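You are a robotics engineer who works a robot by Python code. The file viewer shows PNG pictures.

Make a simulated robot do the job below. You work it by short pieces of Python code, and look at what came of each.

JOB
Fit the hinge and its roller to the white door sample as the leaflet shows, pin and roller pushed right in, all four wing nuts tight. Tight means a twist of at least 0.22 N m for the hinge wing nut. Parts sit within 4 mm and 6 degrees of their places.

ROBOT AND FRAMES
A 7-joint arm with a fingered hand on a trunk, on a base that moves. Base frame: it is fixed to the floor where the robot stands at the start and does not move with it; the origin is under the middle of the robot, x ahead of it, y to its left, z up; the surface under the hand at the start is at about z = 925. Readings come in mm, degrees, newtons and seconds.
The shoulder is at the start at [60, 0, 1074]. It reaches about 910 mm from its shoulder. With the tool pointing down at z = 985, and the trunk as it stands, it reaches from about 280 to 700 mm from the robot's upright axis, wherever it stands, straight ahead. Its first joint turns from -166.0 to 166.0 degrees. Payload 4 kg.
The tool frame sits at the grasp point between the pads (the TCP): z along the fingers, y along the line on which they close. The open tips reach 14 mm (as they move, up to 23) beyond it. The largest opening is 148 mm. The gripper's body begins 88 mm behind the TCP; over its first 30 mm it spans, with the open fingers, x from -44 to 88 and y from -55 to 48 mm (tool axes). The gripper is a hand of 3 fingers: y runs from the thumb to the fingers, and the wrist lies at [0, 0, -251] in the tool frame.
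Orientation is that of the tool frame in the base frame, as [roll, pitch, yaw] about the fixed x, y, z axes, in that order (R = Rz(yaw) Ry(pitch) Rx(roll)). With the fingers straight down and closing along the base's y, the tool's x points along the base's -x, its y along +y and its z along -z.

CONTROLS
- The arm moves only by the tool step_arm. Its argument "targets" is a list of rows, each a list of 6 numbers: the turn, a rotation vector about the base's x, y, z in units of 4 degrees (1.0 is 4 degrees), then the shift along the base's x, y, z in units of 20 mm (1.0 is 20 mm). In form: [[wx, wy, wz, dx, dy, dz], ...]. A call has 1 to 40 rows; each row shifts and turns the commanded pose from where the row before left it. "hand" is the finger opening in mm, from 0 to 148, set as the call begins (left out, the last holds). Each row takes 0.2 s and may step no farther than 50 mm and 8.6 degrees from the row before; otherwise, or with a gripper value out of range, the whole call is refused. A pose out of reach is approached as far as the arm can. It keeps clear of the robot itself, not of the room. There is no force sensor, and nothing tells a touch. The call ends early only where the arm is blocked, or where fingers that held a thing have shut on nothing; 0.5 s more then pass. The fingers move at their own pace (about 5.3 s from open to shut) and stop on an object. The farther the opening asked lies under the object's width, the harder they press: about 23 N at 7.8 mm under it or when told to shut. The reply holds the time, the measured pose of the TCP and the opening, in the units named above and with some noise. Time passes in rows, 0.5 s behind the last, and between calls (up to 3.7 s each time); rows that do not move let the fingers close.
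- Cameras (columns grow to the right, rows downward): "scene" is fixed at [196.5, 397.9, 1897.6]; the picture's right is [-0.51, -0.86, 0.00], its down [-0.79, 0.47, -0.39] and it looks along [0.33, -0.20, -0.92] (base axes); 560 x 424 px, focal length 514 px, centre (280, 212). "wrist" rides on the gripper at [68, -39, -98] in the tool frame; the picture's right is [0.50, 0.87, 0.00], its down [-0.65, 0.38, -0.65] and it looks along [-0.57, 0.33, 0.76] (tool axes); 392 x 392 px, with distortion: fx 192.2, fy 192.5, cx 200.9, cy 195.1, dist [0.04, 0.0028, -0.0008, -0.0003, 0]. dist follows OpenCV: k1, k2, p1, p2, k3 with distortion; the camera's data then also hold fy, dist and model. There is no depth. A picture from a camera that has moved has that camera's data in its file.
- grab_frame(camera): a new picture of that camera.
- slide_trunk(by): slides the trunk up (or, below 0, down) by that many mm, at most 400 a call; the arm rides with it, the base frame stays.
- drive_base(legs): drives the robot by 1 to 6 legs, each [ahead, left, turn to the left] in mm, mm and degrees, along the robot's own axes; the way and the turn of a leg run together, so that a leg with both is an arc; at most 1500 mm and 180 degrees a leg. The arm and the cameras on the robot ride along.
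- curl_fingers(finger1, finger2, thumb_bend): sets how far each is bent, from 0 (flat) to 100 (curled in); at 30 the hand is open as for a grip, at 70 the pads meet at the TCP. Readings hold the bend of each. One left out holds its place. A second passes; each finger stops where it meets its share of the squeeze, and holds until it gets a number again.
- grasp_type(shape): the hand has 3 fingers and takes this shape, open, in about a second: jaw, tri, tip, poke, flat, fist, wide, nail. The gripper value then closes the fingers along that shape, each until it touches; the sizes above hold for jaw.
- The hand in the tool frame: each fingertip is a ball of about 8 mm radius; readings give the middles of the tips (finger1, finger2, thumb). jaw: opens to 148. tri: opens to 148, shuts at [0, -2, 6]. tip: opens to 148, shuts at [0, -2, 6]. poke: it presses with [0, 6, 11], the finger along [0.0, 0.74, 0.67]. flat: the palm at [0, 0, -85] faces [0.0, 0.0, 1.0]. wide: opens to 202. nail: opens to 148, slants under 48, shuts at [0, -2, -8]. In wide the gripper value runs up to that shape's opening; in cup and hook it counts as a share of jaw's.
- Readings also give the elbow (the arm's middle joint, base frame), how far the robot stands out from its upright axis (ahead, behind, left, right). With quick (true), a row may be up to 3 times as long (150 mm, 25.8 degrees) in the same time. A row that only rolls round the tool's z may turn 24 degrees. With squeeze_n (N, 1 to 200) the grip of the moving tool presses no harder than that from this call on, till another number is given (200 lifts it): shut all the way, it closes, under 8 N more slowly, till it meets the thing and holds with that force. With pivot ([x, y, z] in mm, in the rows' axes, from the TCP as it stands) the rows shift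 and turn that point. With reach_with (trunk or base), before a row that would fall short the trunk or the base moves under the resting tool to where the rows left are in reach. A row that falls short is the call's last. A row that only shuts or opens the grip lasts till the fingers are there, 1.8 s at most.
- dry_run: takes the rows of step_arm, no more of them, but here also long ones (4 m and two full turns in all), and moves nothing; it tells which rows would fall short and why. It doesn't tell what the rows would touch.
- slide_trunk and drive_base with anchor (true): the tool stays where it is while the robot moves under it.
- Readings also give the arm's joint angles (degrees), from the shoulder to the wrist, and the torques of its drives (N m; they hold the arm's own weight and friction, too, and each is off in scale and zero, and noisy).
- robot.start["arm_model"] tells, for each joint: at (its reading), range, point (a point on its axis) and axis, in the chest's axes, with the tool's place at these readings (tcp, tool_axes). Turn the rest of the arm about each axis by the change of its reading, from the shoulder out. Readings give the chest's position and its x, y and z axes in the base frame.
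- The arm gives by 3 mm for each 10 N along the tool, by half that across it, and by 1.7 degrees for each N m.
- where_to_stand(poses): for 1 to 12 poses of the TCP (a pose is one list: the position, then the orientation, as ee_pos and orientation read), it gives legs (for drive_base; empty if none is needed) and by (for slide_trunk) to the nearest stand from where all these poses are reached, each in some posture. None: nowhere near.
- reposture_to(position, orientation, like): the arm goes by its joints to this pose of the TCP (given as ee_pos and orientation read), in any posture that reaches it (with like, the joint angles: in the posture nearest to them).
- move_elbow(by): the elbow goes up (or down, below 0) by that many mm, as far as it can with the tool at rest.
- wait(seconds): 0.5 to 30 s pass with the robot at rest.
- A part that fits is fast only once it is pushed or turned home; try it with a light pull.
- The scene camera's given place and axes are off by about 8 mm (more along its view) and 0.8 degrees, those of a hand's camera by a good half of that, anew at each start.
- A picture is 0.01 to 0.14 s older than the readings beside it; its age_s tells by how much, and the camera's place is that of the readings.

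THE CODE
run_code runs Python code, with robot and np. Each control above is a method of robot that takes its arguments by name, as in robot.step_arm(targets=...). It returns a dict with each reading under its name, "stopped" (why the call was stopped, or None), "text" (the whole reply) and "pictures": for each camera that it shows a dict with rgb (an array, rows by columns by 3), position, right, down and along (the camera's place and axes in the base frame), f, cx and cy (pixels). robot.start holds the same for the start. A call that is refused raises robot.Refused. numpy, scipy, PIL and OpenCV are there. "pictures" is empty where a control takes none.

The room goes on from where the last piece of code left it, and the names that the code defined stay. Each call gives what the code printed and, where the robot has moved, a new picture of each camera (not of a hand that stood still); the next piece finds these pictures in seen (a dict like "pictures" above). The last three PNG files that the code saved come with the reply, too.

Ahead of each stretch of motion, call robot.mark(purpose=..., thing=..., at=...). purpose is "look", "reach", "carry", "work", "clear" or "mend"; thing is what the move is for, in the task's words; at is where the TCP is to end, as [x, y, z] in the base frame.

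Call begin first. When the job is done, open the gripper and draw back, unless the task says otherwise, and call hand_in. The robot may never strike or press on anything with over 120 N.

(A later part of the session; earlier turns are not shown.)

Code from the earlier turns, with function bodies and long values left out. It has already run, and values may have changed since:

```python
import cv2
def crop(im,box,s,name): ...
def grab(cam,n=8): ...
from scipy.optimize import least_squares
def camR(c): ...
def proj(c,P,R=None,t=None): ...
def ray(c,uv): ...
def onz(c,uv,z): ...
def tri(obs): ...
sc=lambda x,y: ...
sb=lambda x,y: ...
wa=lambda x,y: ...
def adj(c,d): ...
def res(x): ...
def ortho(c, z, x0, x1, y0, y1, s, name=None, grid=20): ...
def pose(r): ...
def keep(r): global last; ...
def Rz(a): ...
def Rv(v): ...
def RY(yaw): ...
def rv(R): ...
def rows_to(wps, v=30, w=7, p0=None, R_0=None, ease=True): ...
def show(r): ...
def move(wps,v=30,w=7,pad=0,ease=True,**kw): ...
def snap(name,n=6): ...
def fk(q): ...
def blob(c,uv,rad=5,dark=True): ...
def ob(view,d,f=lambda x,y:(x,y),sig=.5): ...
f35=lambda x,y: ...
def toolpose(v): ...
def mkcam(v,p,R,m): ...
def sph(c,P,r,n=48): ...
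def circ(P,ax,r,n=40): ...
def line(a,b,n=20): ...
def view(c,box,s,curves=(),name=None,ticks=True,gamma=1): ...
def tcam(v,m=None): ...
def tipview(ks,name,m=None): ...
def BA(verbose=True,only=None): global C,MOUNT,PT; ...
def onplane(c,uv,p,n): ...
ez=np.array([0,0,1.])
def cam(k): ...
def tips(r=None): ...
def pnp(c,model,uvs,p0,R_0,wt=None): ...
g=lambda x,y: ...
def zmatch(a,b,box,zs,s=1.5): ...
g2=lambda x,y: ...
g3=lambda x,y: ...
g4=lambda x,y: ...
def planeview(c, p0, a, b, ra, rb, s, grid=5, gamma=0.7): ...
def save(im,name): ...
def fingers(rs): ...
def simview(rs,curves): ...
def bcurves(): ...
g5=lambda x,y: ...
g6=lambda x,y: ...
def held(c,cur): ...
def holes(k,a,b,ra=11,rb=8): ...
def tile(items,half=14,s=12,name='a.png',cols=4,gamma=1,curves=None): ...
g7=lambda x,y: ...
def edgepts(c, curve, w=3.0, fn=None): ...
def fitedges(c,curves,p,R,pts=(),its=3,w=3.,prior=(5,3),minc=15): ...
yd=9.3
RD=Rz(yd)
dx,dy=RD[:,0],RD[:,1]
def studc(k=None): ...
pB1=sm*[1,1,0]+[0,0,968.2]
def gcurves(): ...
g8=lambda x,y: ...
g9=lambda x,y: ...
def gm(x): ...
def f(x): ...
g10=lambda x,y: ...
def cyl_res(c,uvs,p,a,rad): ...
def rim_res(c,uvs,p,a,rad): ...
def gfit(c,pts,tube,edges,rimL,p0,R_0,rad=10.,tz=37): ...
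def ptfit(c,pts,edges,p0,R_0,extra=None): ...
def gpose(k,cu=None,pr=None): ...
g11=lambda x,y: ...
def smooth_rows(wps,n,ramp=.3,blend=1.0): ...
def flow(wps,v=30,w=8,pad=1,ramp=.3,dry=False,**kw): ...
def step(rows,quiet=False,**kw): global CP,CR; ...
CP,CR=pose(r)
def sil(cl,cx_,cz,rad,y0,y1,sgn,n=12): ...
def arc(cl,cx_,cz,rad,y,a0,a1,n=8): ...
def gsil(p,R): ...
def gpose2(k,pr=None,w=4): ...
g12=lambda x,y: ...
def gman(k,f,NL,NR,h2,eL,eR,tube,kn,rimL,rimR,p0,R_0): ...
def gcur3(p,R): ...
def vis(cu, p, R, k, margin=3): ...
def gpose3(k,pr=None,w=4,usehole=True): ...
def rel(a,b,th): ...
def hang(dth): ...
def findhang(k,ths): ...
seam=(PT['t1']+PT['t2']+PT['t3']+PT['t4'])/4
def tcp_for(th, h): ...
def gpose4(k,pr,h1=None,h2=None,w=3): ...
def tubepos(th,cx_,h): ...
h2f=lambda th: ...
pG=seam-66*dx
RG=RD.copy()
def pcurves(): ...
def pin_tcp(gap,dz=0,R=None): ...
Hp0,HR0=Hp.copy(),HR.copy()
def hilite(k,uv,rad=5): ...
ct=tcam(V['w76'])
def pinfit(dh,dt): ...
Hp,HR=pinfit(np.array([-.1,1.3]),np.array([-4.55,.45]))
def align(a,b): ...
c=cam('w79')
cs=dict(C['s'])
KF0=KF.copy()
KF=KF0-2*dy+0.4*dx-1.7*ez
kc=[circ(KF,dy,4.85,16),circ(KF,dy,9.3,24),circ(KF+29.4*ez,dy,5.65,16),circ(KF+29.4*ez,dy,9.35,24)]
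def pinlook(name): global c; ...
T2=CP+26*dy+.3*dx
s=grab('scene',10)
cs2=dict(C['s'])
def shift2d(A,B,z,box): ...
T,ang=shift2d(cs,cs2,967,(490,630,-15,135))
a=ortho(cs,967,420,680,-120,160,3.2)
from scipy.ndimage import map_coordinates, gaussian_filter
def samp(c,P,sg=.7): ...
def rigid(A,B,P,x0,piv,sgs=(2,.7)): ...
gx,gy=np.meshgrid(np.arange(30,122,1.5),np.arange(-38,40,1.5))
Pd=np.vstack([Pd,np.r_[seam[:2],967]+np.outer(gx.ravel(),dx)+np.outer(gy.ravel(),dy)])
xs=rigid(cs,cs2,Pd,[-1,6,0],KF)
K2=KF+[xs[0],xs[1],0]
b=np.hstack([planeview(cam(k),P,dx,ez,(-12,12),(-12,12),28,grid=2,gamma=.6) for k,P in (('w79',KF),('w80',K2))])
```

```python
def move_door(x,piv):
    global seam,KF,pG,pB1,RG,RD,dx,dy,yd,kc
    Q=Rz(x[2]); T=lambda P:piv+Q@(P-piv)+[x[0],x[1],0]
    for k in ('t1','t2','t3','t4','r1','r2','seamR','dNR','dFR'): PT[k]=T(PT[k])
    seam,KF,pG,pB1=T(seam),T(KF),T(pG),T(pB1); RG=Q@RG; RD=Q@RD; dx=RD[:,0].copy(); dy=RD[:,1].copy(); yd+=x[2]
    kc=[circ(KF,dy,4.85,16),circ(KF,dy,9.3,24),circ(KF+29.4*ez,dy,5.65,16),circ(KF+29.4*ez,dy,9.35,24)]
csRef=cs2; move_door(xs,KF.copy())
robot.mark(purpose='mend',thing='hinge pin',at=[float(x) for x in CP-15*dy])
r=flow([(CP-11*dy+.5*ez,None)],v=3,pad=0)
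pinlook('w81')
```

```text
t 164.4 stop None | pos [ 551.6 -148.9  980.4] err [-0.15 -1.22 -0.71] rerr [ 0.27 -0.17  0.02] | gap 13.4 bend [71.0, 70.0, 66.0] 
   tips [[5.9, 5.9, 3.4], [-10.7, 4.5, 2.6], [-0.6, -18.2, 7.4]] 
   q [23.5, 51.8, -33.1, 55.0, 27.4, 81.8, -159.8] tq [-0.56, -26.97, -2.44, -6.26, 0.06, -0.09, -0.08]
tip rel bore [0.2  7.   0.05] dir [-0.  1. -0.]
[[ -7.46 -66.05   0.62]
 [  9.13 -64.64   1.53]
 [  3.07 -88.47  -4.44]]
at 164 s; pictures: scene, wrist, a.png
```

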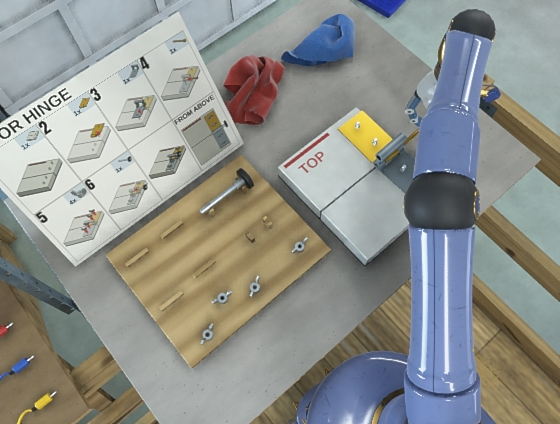

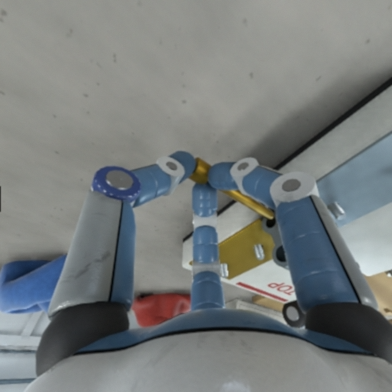

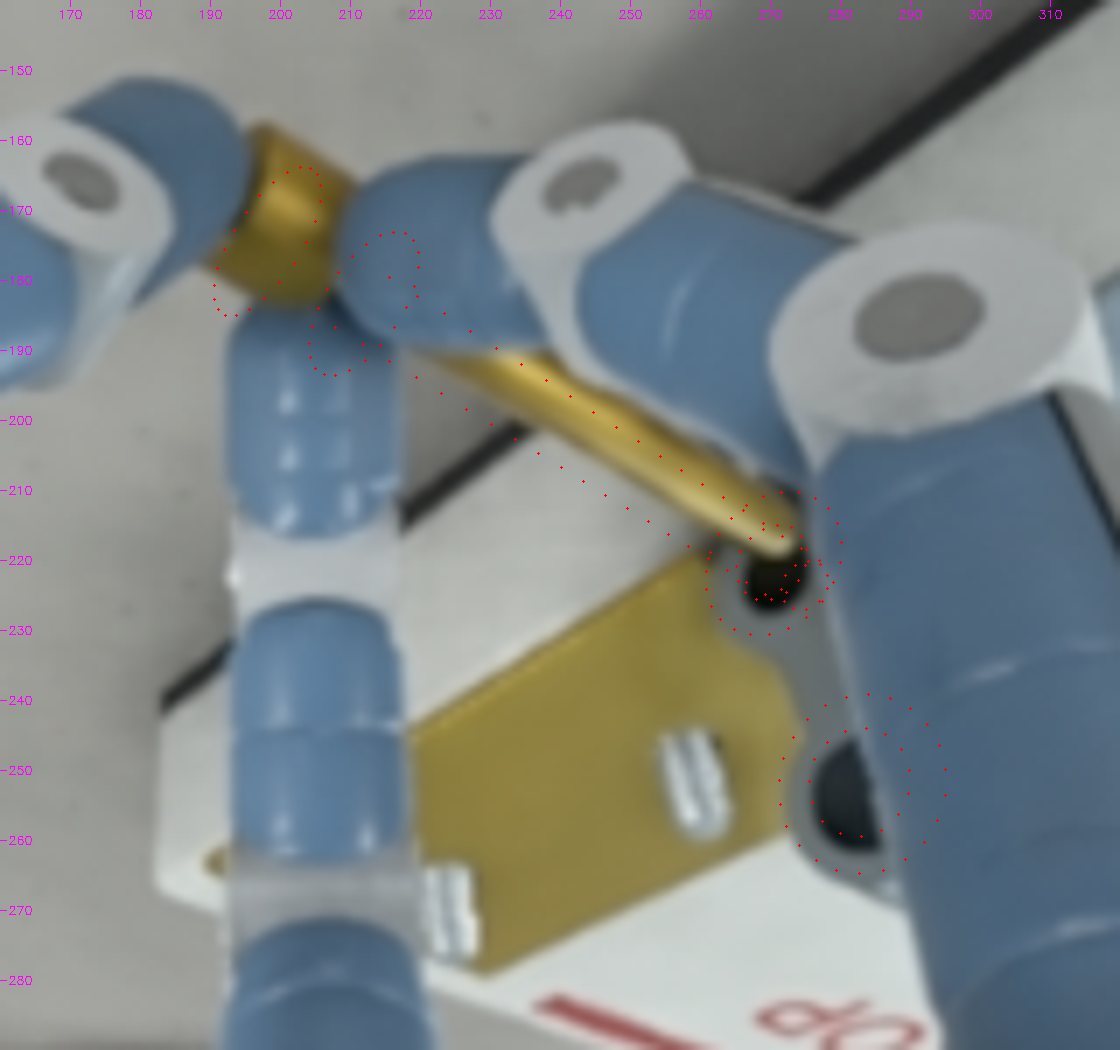

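```python
b=np.hstack([planeview(cam(k),KF+1.5*dy,dx,ez,(-12,12),(-12,12),28,grid=2,gamma=.7) for k in ('w80','w81')]); save(b,'b.png')
save(np.vstack([view(cam(k),(180,150,290,230),9) for k in ('w79','w81')]),'a.png')
```

```text
at 164 s; pictures: b.png, a.png
```

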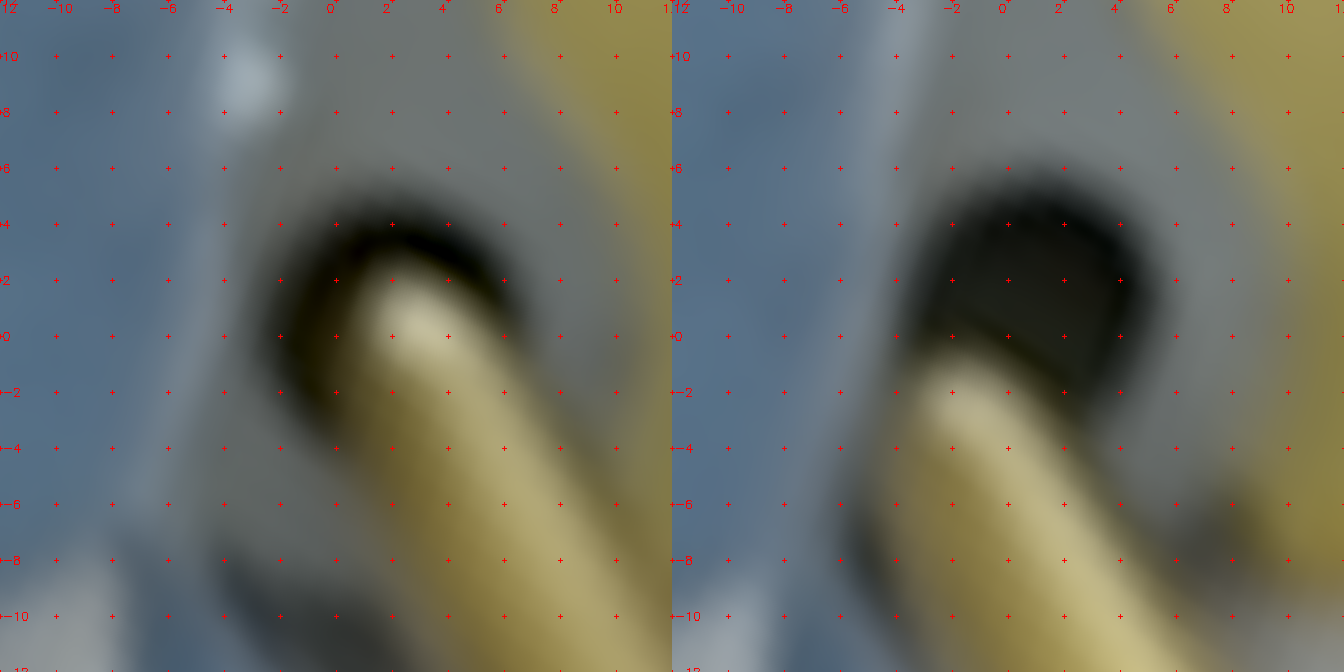

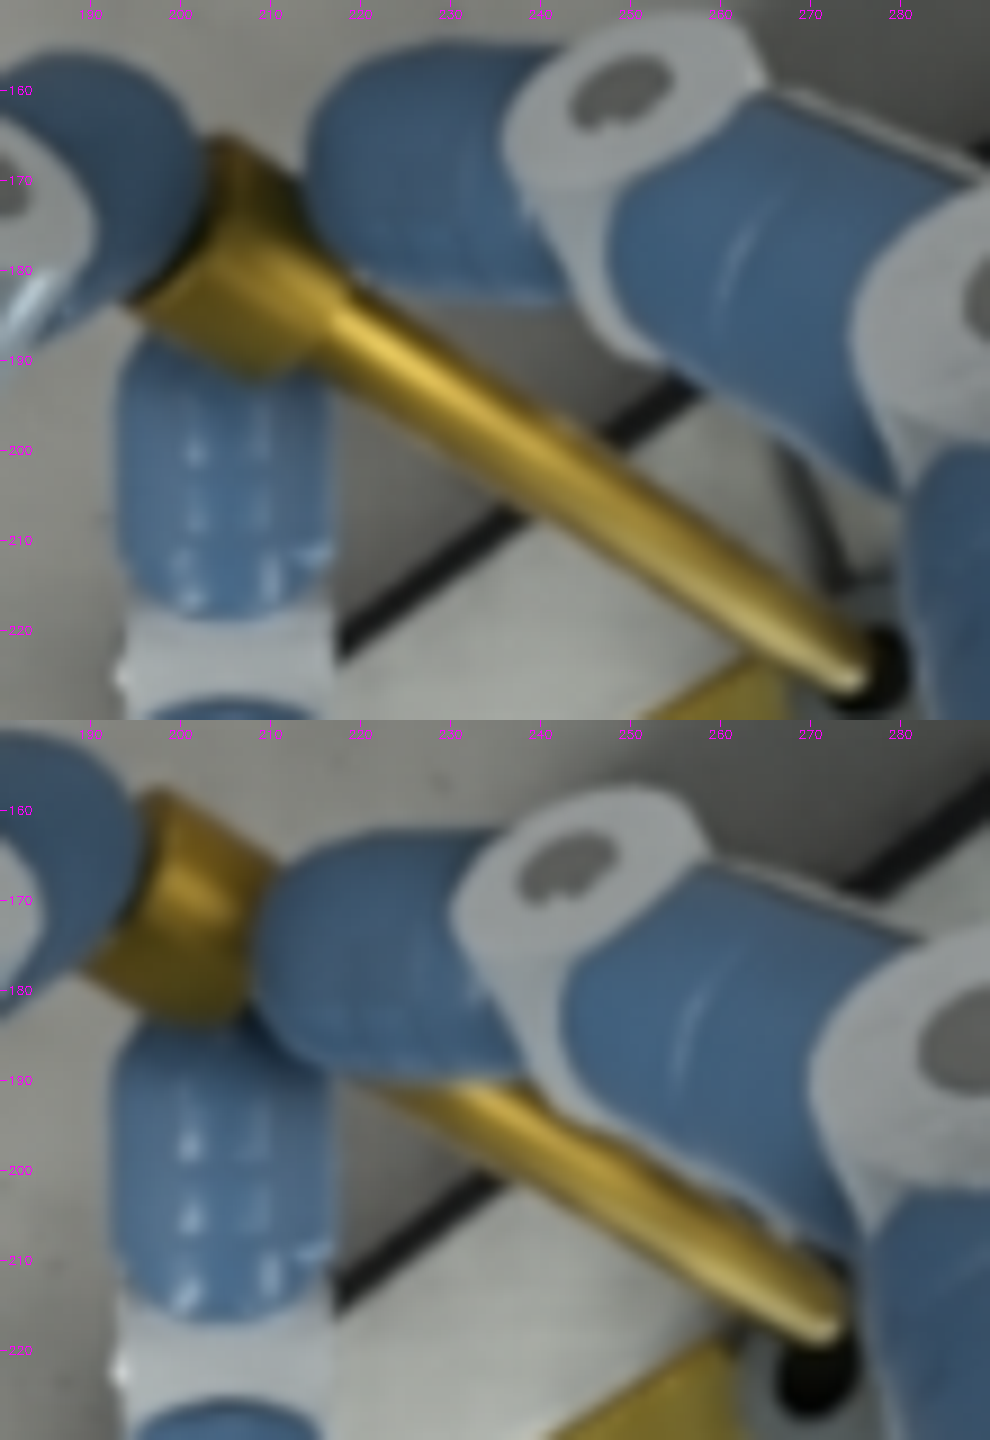

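```python
def pinfit2(dh,dt,y):
    h0=proj(ct,Hp0+HR0@[0,-6,0])[0]; t0=proj(ct,Hp0+HR0@[0,72,0])[0]
    def mk(x):
        R=HR0@Rv([x[3],0,x[4]]); p=Hp0+HR0@([0,-6,0]+x[:3])+R@[0,6,0]; return p,R
    def f(x):
        p,R=mk(x)
        return np.r_[(proj(ct,p+R@[0,-6,0])[0]-h0-dh)/.2,(proj(ct,p+R@[0,72,0])[0]-t0-dt)/.2,(x[1]-y)/.3,(x[2]+2)/1]
    o=least_squares(f,np.zeros(5)); print('shift',o.x[:3],'pitch,yaw',o.x[3:],'sd',np.sqrt(np.diag(np.linalg.inv(o.jac.T@o.jac)))); return mk(o.x)
Hp,HR=pinfit2(np.array([-.1-6.4,1.3-7.2]),np.array([-4.55-2.9,.45-7.7]),-5.0)
c=cam('w81'); tipw=c['tp']+c['tR']@(Hp+HR@[0,73.5,0]); print('tip rel bore',(tipw-KF)@RD,'dir',RD.T@c['tR']@HR[:,1],'shoulder',(c['tp']+c['tR']@Hp-KF)@RD)
```

```text
shift [ 0.38 -5.2  -2.91] pitch,yaw [-2.45 -0.63] sd [0.37 0.25 0.63 0.36 0.24]
tip rel bore [-2.17  2.02 -4.42] dir [-0.04  1.   -0.  ] shoulder [  0.58 -71.42  -4.35]
at 164 s; pictures: none, as the robot has not moved
```

```python
r=flow([(CP-1.2*dy+5.0*ez,Rz(-2.1)@CR)],v=3,w=1.5,pad=0)
def borelook(name):
    global c
    snap(name); c=cam(name)
    tipw=c['tp']+c['tR']@(Hp+HR@[0,73.5,0]); print('tip rel bore',(tipw-KF)@RD,'dir',RD.T@c['tR']@HR[:,1]); print((tips()-KF)@RD)
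    save(np.hstack([planeview(c,KF+1.5*dy,dx,ez,(-12,12),(-12,12),28,grid=2,gamma=.7),view(c,(175,140,305,252),6,held(c,pcurves()))]),'b.png')
borelook('w82')
```

```text
t 165.3 stop None | pos [ 552.3 -151.   986.9] err [ 0.36 -2.13  0.79] rerr [ 0.17 -0.21 -0.18] | gap 14.2 bend [70.0, 70.0, 66.0] 
   tips [[6.6, 5.4, 3.0], [-9.1, 4.7, 3.2], [-0.6, -18.2, 7.4]] 
   q [23.8, 51.9, -33.4, 53.8, 27.6, 82.7, -157.5] tq [-0.45, -26.88, -2.21, -6.44, 0.03, -0.01, -0.07]
tip rel bore [ 1.56 -0.57  1.58] dir [ 0.  1. -0.]
[[ -7.53 -68.57   7.48]
 [  8.13 -67.21   7.41]
 [  2.72 -90.8    2.09]]
at 165 s; pictures: scene, wrist, b.png
```

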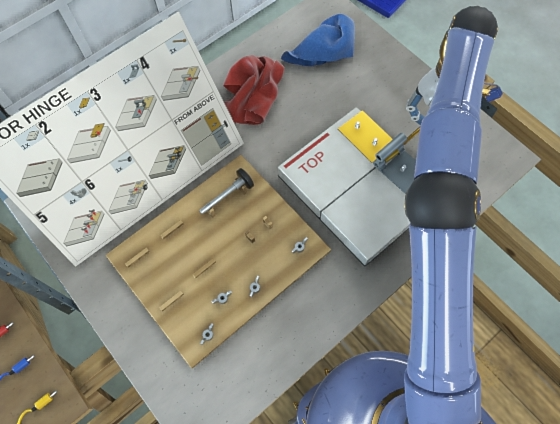

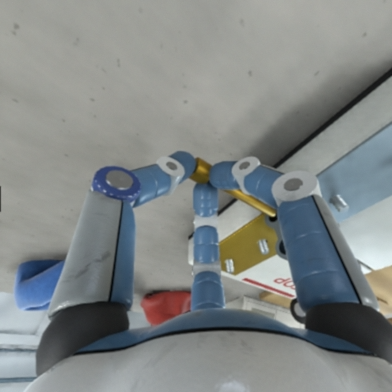

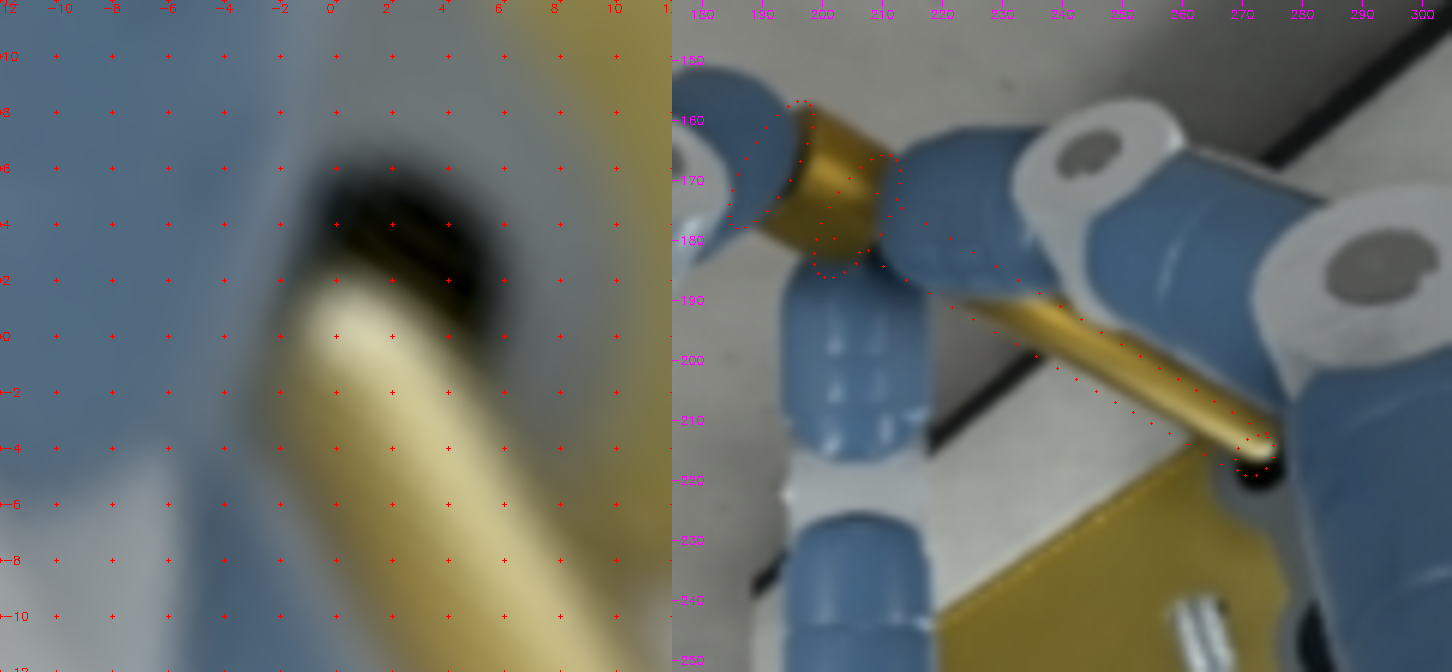

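```python
r=flow([(CP+1.2*dy+1.0*ez,Rv(.9*dx)@Rz(-1.1)@CR)],v=3,w=1.5,pad=0)
borelook('w83')
```

```text
t 166.0 stop None | pos [ 552.7 -150.4  986.5] err [ 0.95 -2.72 -0.61] rerr [ 0.24 -0.08  0.13] | gap 14.0 bend [70.0, 70.0, 66.0] 
   tips [[6.6, 5.4, 3.0], [-9.1, 4.7, 3.2], [-0.6, -18.2, 7.4]] 
   q [24.4, 52.4, -33.1, 52.5, 28.0, 84.2, -156.7] tq [0.06, -25.78, -2.09, -6.67, 0.15, 0.07, -0.04]
tip rel bore [2.1  0.98 3.67] dir [0.02 1.   0.02]
[[ -6.98 -67.9    7.18]
 [  8.69 -66.75   7.1 ]
 [  2.95 -90.17   1.38]]
at 166 s; pictures: scene, wrist, b.png
```

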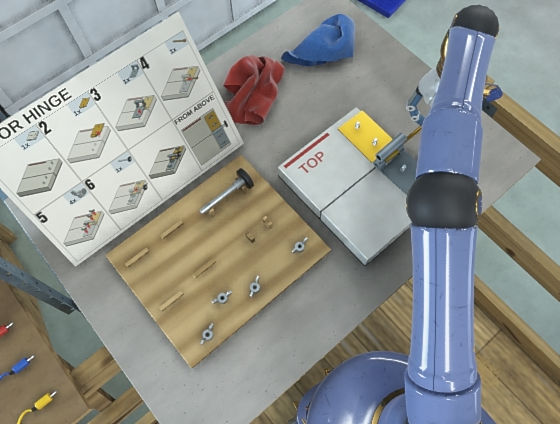

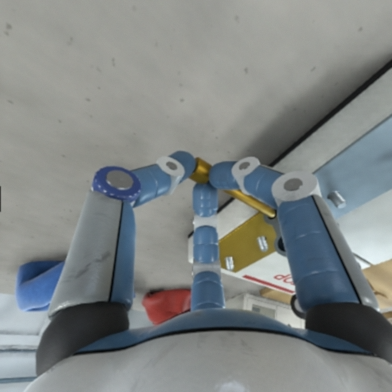

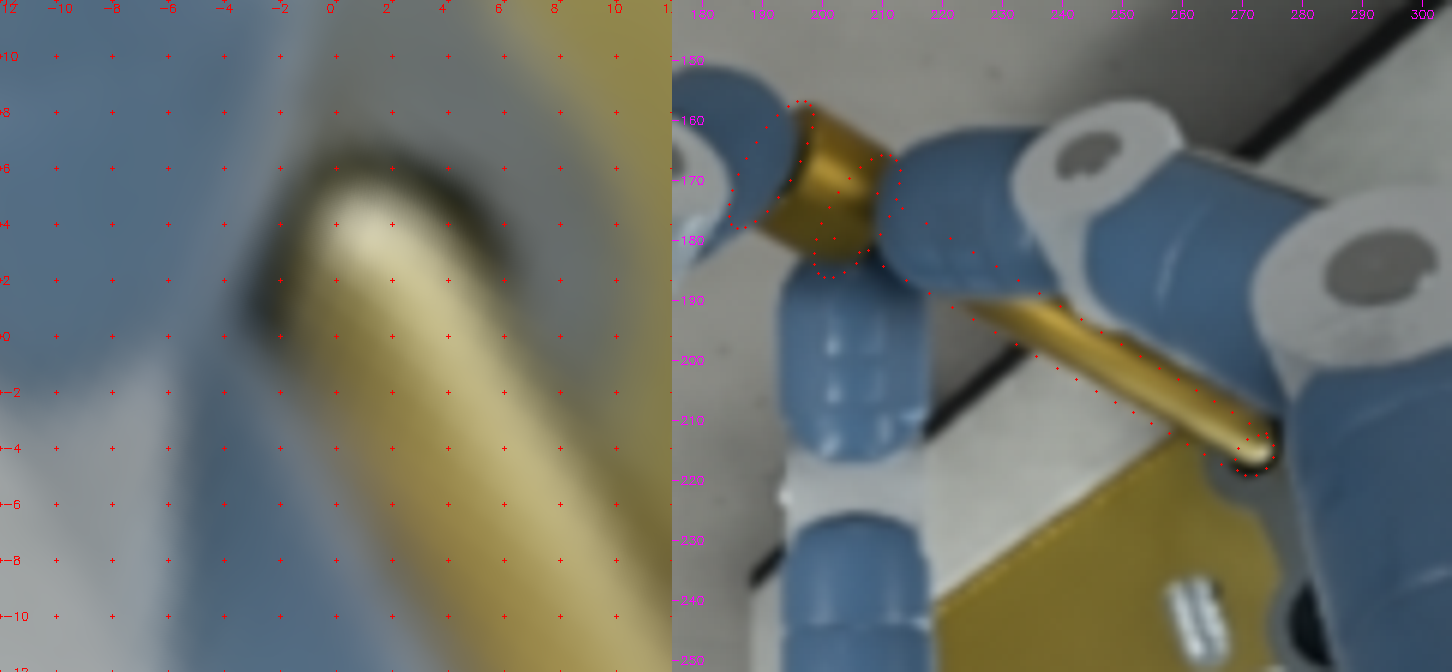

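```python
robot.mark(purpose='work',thing='hinge pin',at=[float(x) for x in CP+60*dy])
row=lambda d,w=(0,0,0):[float(x) for x in np.r_[np.array(w)/4,np.array(d)/20]]
r=step([row(.6*dx+.3*dy-.3*ez),row(1.2*dy),row(2*dy),row(2.5*dy)])
borelook('w84')
```

```text
t 167.3 stop None | pos [ 551.9 -143.9  987.9] err [ 0.52 -2.24  1.09] rerr [ 0.24 -0.08  0.13] | gap 13.6 bend [71.0, 70.0, 66.0] 
   tips [[6.6, 5.4, 3.0], [-10.1, 4.6, 3.3], [-0.6, -18.2, 7.4]] 
   q [23.4, 51.3, -33.1, 54.6, 27.7, 83.3, -156.6] tq [-0.42, -25.81, -1.95, -6.83, 0.18, 0.04, -0.02]
tip rel bore [2.19 6.77 4.47] dir [0.02 1.   0.02]
[[ -6.73 -61.35   8.58]
 [  9.95 -60.18   8.4 ]
 [  3.2  -83.62   2.78]]
at 167 s; pictures: scene, wrist, b.png
```

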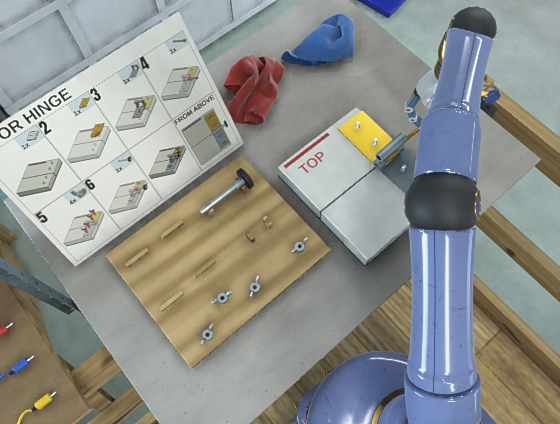

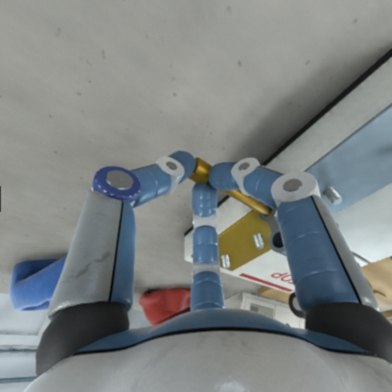

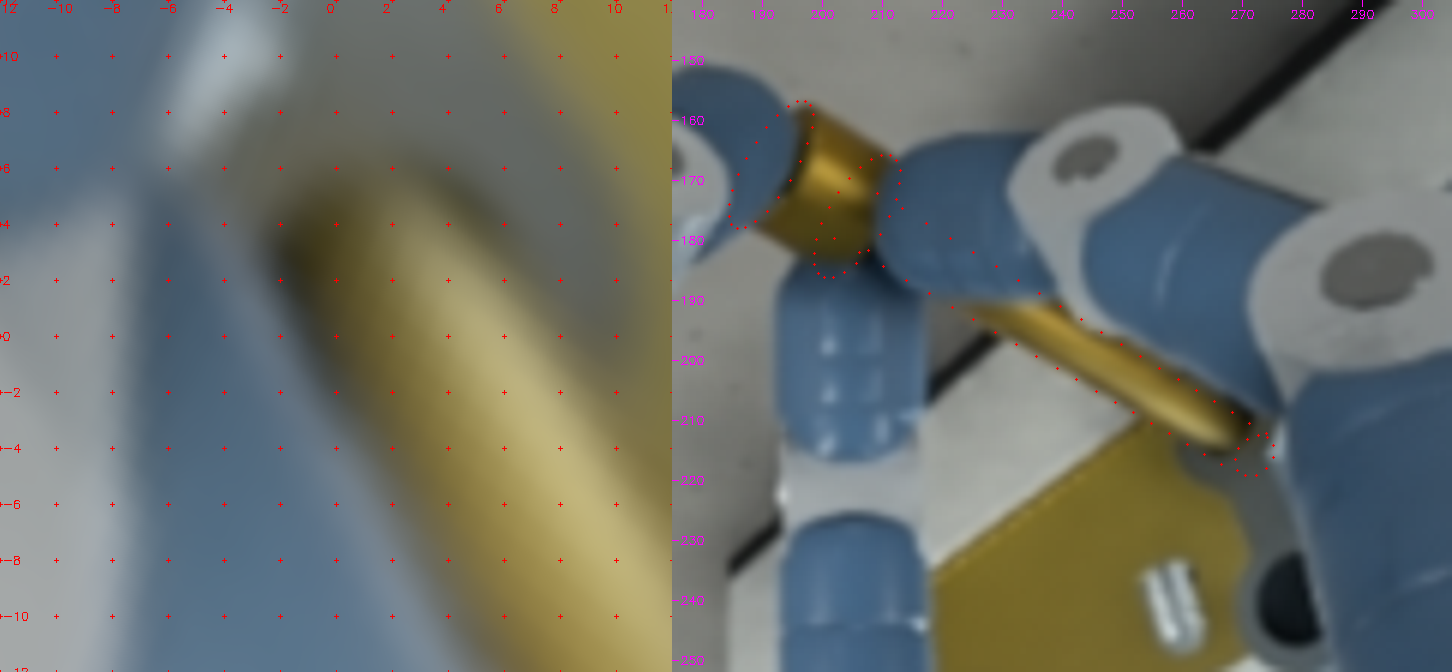

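```python
r=flow([(CP+16*dy-.7*ez,None)],v=4,pad=0)
borelook('w85')
```

```text
t 168.8 stop None | pos [ 549.1 -131.1  985. ] err [ 0.27 -5.23 -1.11] rerr [ 0.05 -0.14 -0.18] | gap 13.2 bend [71.0, 71.0, 66.0] 
   tips [[7.2, 5.1, 2.1], [-9.5, 1.9, 2.7], [0.3, -19.5, 7.6]] 
   q [21.0, 48.8, -33.3, 59.8, 27.0, 80.6, -156.0] tq [-2.75, -25.65, -0.42, -5.5, 0.96, 1.04, -0.03]
tip rel bore [ 2.81 20.5   1.32] dir [0.02 1.   0.01]
[[ -7.99 -48.66   6.53]
 [  8.96 -49.94   5.92]
 [  1.64 -71.96  -0.35]]
at 169 s; pictures: scene, wrist, b.png
```

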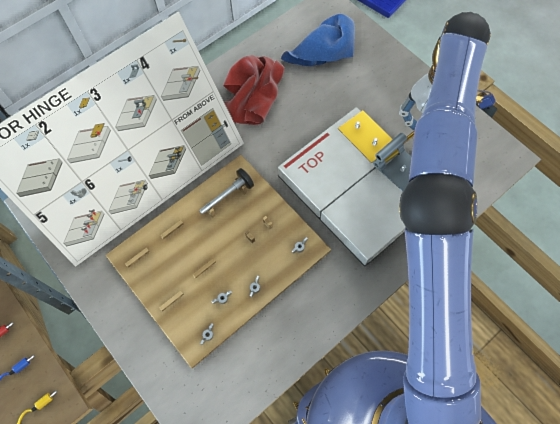

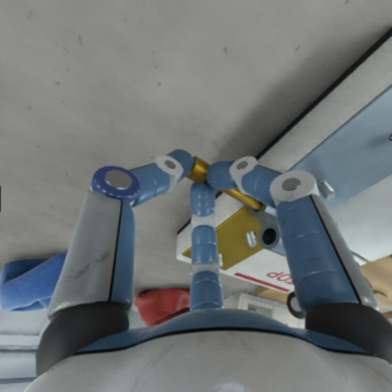

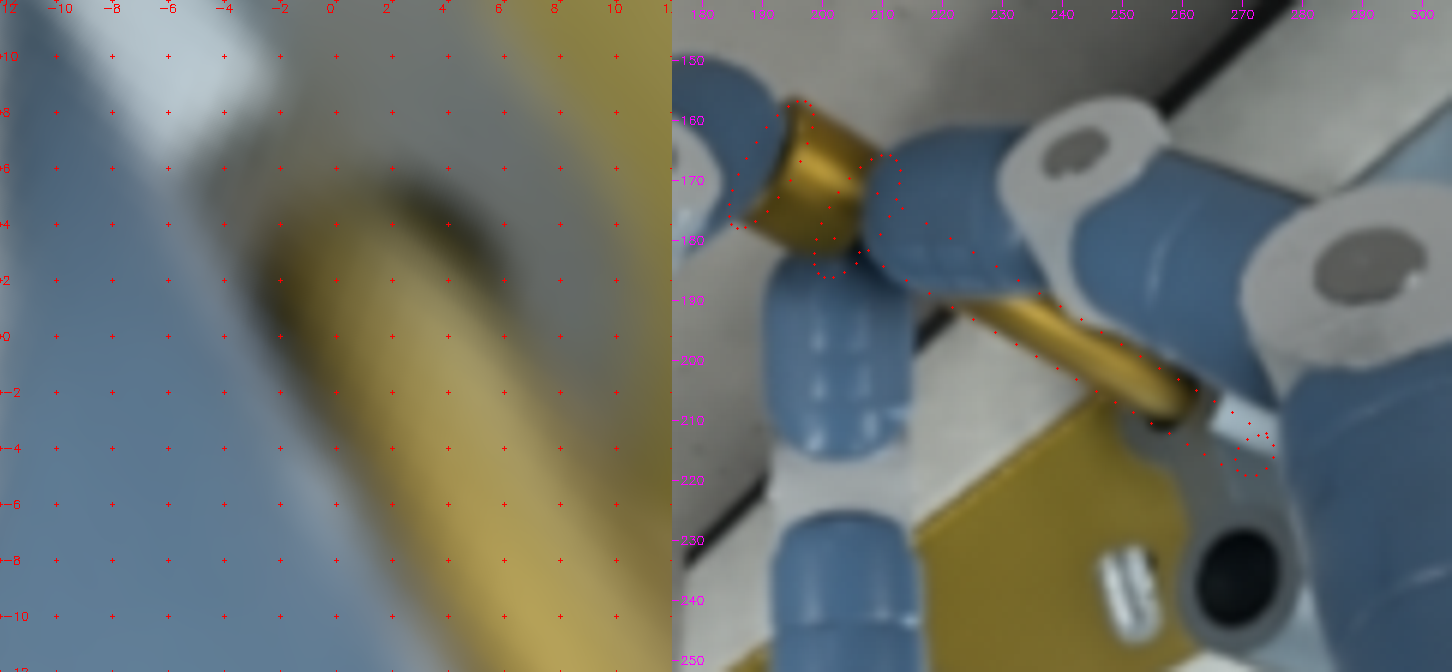

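```python
P85,R85=CP.copy(),CR.copy()
piv=KF+9*dy+1.5*dx+1.3*ez
def lean(yaw,pitch,back,P=None,R=None):
    P=P85 if P is None else P; R=R85 if R is None else R
    Q=Rz(yaw)@Rv(pitch*dx); return piv+Q@(P-piv)-back*dy,Q@R
r=flow([lean(7,.8,1.8)],v=2.5,w=2.2,pad=0)
borelook('w86')
```

```text
t 170.0 stop None | pos [ 557.8 -126.5  986. ] err [ 1.85 -0.13  0.68] rerr [ 0.17 -0.1   0.23] | gap 13.0 bend [71.0, 71.0, 66.0] 
   tips [[7.2, 5.1, 2.1], [-9.5, 1.9, 2.7], [0.3, -19.5, 7.6]] 
   q [22.5, 50.6, -31.2, 55.6, 26.1, 83.1, -161.4] tq [-0.57, -27.22, -1.62, -6.55, 0.45, 0.06, -0.04]
tip rel bore [ 2.11 22.87  3.74] dir [-0.11  0.99  0.03]
[[  0.83 -46.51   7.6 ]
 [ 17.8  -45.58   6.97]
 [ 13.37 -68.27   0.36]]
at 170 s; pictures: scene, wrist, b.png
```

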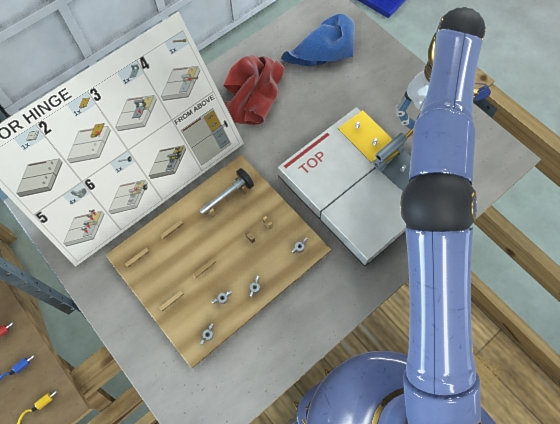

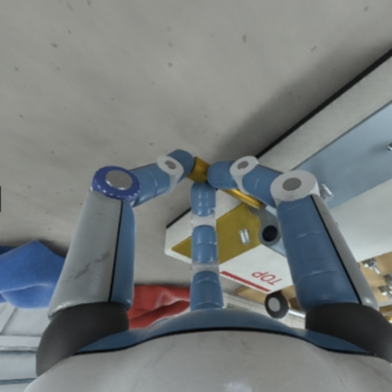

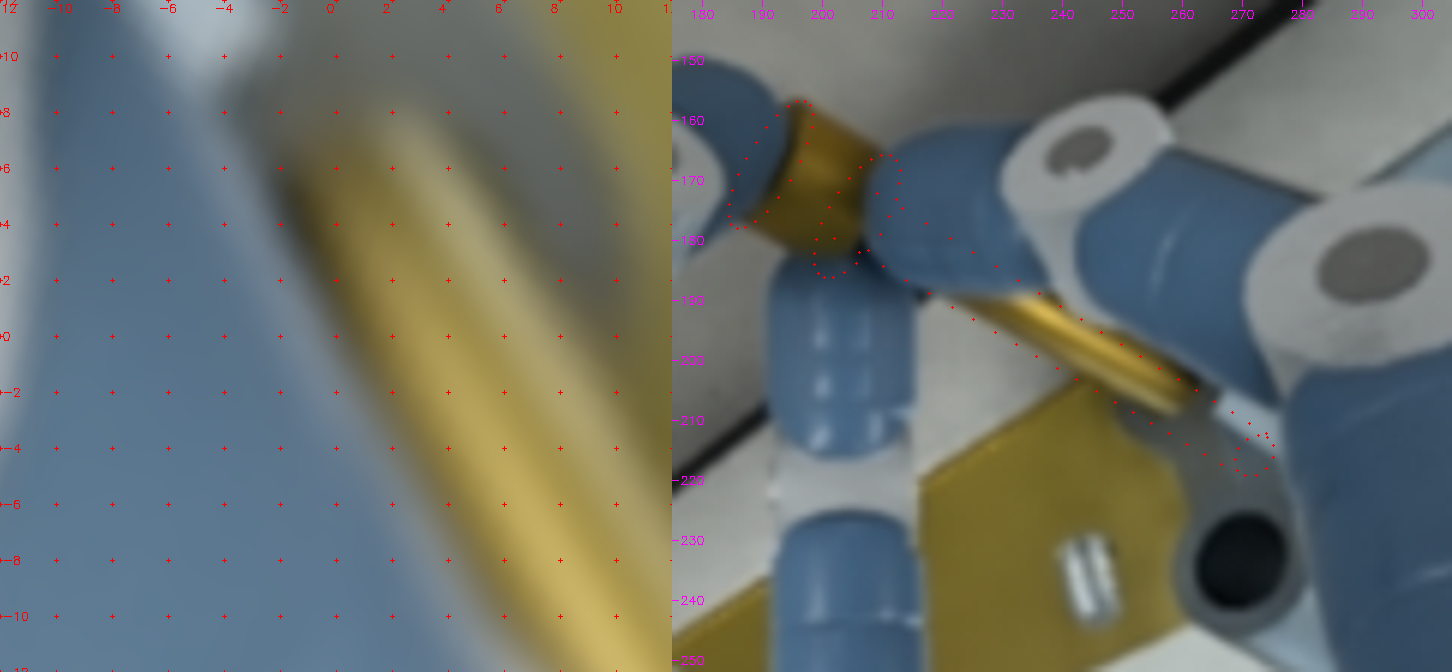

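```python
r=flow([lean(5.5,.6,-1),lean(2,.2,-6)],v=2.5,w=2,pad=0)
borelook('w87')
```

```text
t 171.1 stop None | pos [ 550.7 -123.1  985.2] err [ 0.87 -3.43 -0.72] rerr [0.49 0.13 0.23] | gap 12.9 bend [71.0, 71.0, 66.0] 
   tips [[7.2, 5.1, 2.1], [-9.5, 1.9, 2.7], [0.3, -19.5, 7.6]] 
   q [20.9, 48.4, -32.2, 60.3, 26.2, 80.7, -157.5] tq [-0.94, -25.61, -2.01, -7.33, 0.4, 0.02, 0.02]
tip rel bore [ 1.7  28.25  2.38] dir [-0.02  1.    0.02]
[[ -5.32 -41.33   6.81]
 [ 11.67 -41.88   6.13]
 [  5.26 -64.12  -0.38]]
at 171 s; pictures: scene, wrist, b.png
```

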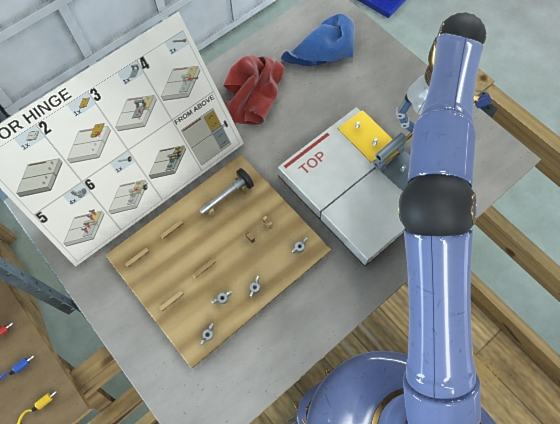

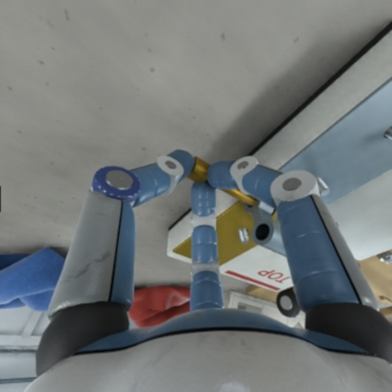

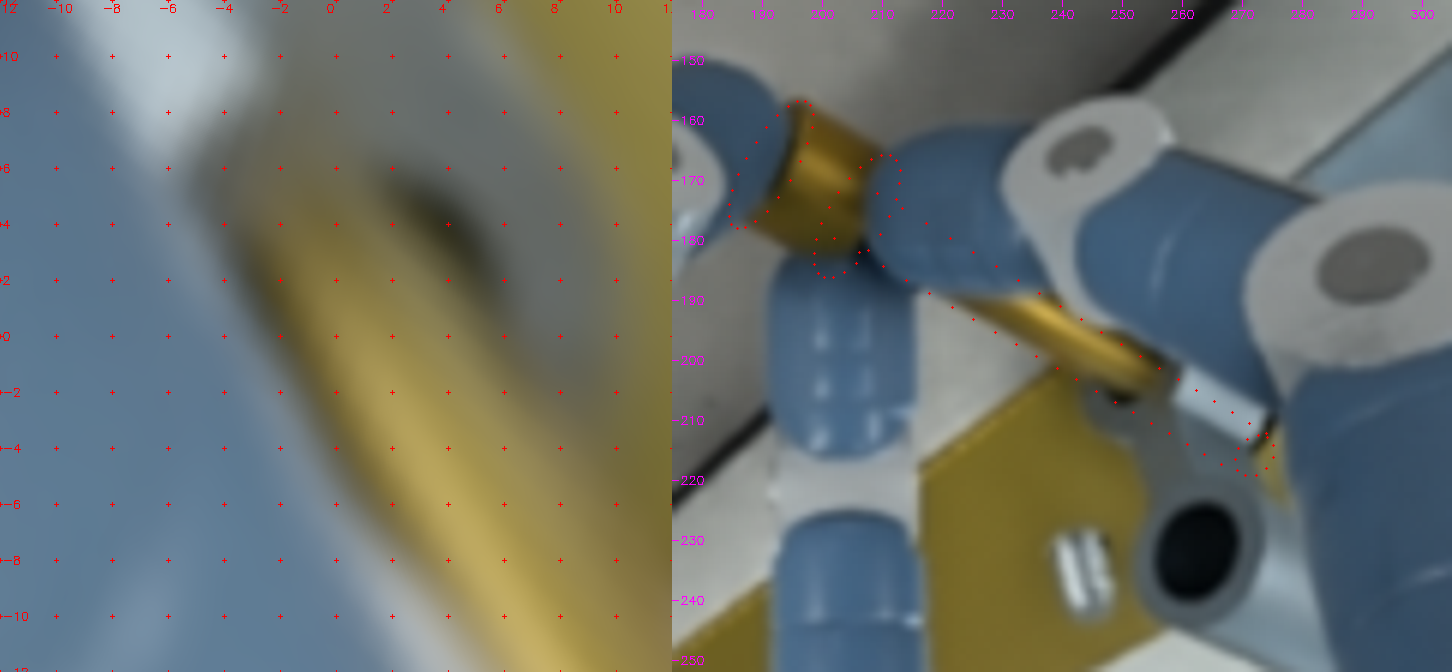

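```python
r=flow([(CP+12*dy-2.6*dx+.6*ez,Rz(-1.5)@CR),(CP+32.5*dy-3*dx+.8*ez,Rz(-2)@CR)],v=5,w=2,pad=0)
borelook('w88')
```

```text
t 173.4 stop None | pos [542.4 -90.7 988.2] err [ 0.72 -2.64  1.48] rerr [ 0.02 -0.02  0.23] | gap 13.3 bend [71.0, 70.0, 66.0] 
   tips [[6.9, 5.1, 3.7], [-9.6, 2.6, 3.8], [-0.3, -17.8, 8.4]] 
   q [14.9, 43.5, -34.8, 70.1, 26.3, 76.5, -155.4] tq [-0.6, -23.96, -2.25, -7.36, 0.37, -0.02, -0.02]
tip rel bore [ 1.4  60.41  4.03] dir [0.02 1.   0.01]
[[ -7.89  -7.62   8.17]
 [  8.79  -8.14   8.05]
 [  1.99 -29.16   2.1 ]]
at 173 s; pictures: scene, wrist, b.png
```

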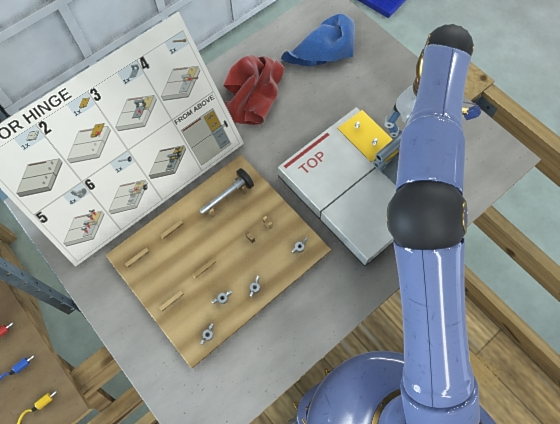

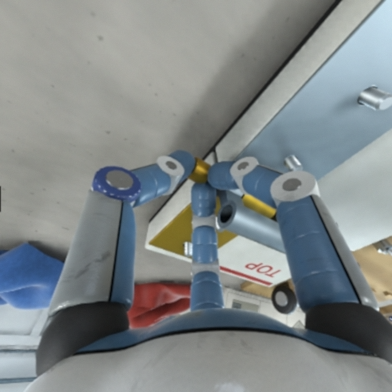

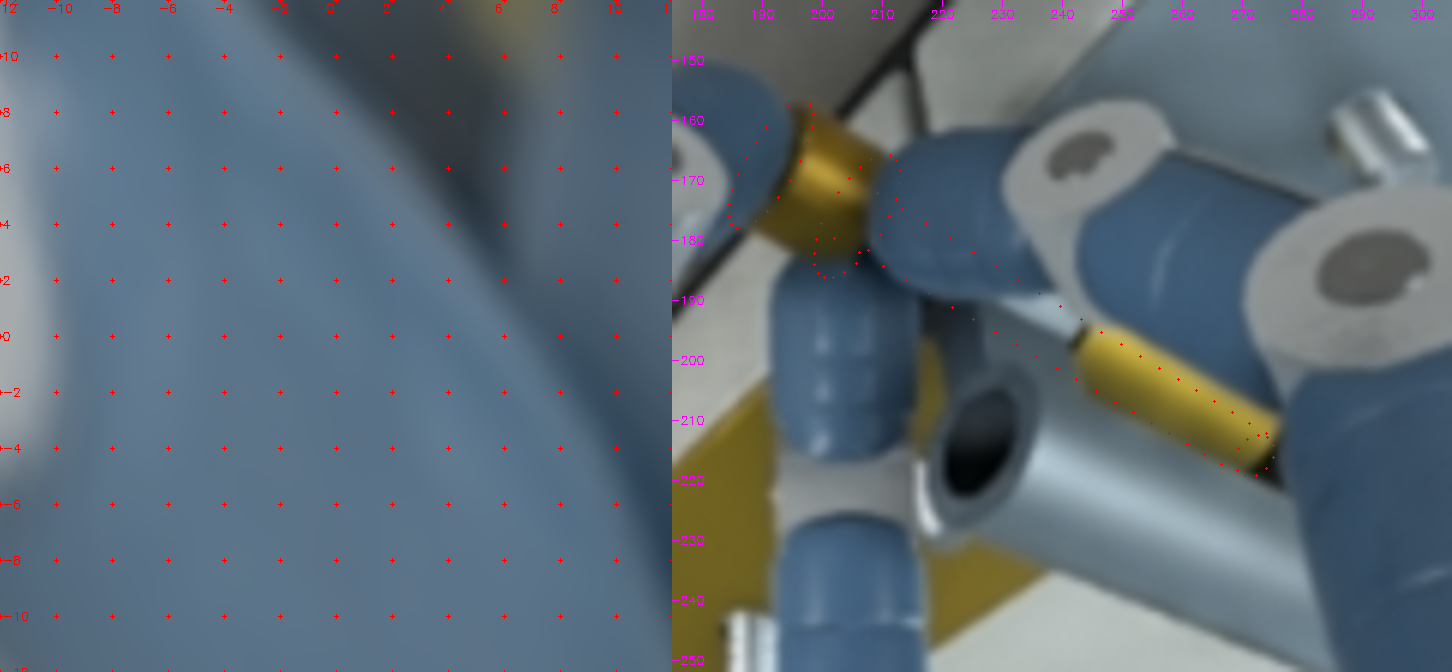

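```python
offp=c['tp']-CP; print(offp)
Rp=Rv(10*dx)@RY(yd)
def th_at(x,y,z,r=25,R=None):
    R=Rp if R is None else R
    return KF+RD@[x,y,z]-R@np.array([0,-r,6])-offp
print((th_at(1.2,-34,1.2)-CP)@RD)
A=th_at(1.2,-36,1.5);B=th_at(1.2,-13.5,1.0)
robot.mark(purpose='work',thing='hinge pin',at=[float(x) for x in B])
rows=[[0]*6]*2+smooth_rows([(A,Rp)],3,.3)
d=B-A; rows+=[row(d*f) for f in np.array([2,4,4.5,4,3,2,1.5,1])/22]
r=step(rows,hand=34,squeeze_n=200)
borelook('w89')
```

```text
[ 1.02 -3.09  0.75]
[1.41 2.17 0.58]
t 177.5 stop None | pos [539.4 -69.9 989.1] err [-0.05 -4.44  2.  ] rerr [-0.18 -0.13  0.01] | gap 34.6 bend [61.0, 61.0, 60.0] 
   tips [[20.6, 12.1, 6.4], [-21.5, 12.3, 5.9], [-0.3, -27.2, 5.6]] 
   q [16.2, 44.0, -33.5, 69.1, 28.9, 81.7, -148.9] tq [-1.07, -23.05, -1.43, -5.74, 0.36, 0.7, -0.06]
tip rel bore [10.23 81.98 12.69] dir [0.13 0.98 0.12]
[[-20.67  21.93   8.22]
 [ 21.43  22.05   8.82]
 [  0.25 -16.93   2.35]]
at 177 s; pictures: scene, wrist, b.png
```

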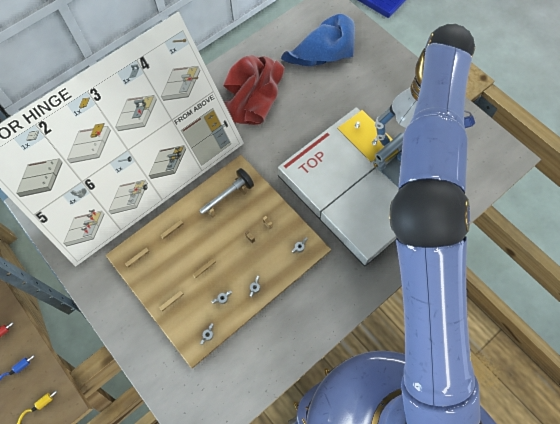

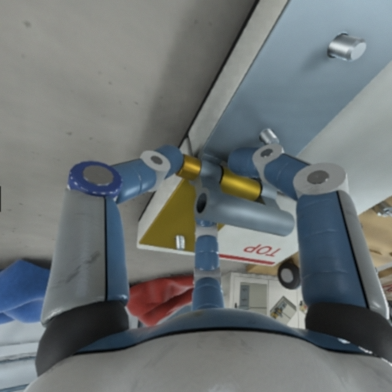

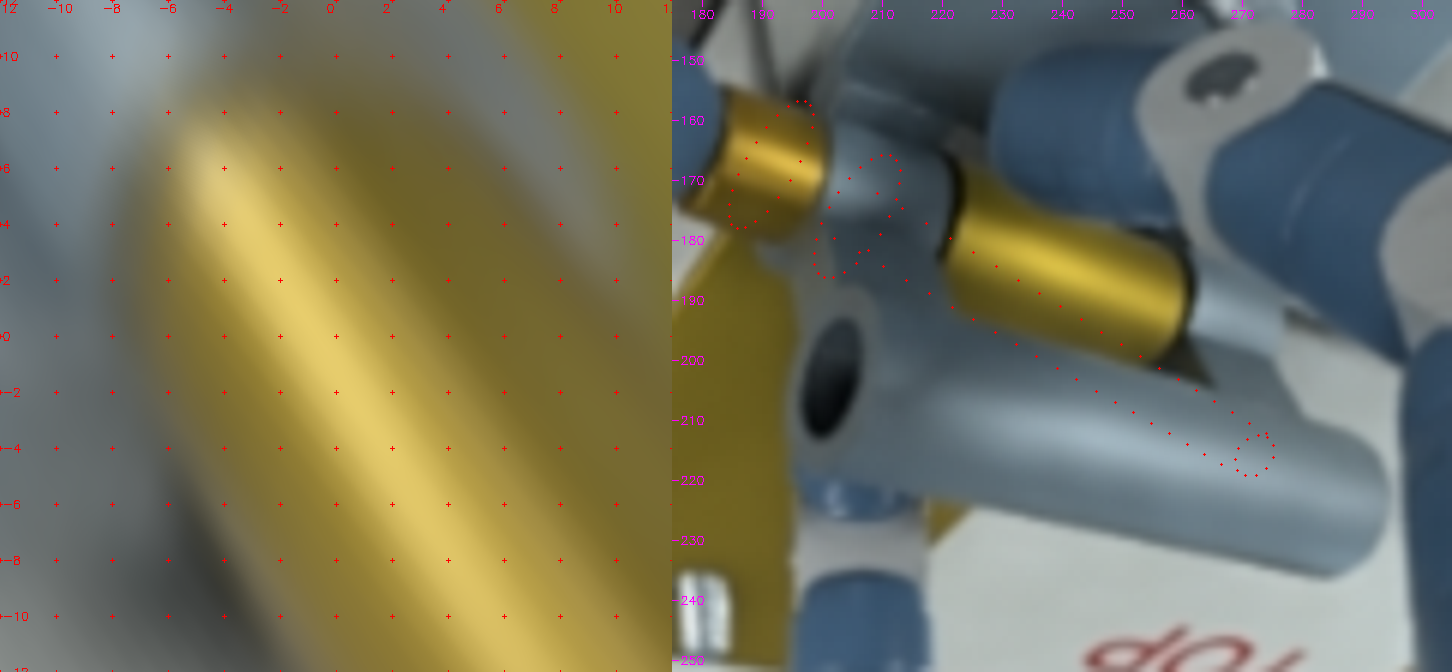

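```python
r=step([row(2*dy-.4*ez),row(2*dy-.3*ez),row(1*dy)])
snap('w90'); c=cam('w90'); print((tips()-KF)@RD)
save(np.vstack([view(cam(k),(165,140,300,225),8,gamma=.7) for k in ('w89','w90')]),'a.png')
s=grab('scene',10); cs2=dict(C['s']); cs2['rgb']=s['rgb']
view(cs2,(340,120,420,200),10,(),'b.png')
```

```text
t 178.6 stop None | pos [539.2 -68.1 987.5] err [ 0.55 -7.58  1.1 ] rerr [-0.49 -0.08 -0.09] | gap 34.8 bend [61.0, 61.0, 60.0] 
   tips [[20.6, 12.1, 6.4], [-21.5, 12.3, 5.9], [-0.4, -28.2, 7.3]] 
   q [15.6, 43.6, -33.5, 69.9, 28.6, 81.1, -148.7] tq [-2.97, -21.79, 0.58, -4.55, 1.21, 1.74, -0.07]
[[-20.56  23.75   6.58]
 [ 21.54  23.8    7.11]
 [  0.37 -15.88  -0.95]]
at 179 s; pictures: scene, wrist, a.png, b.png
```

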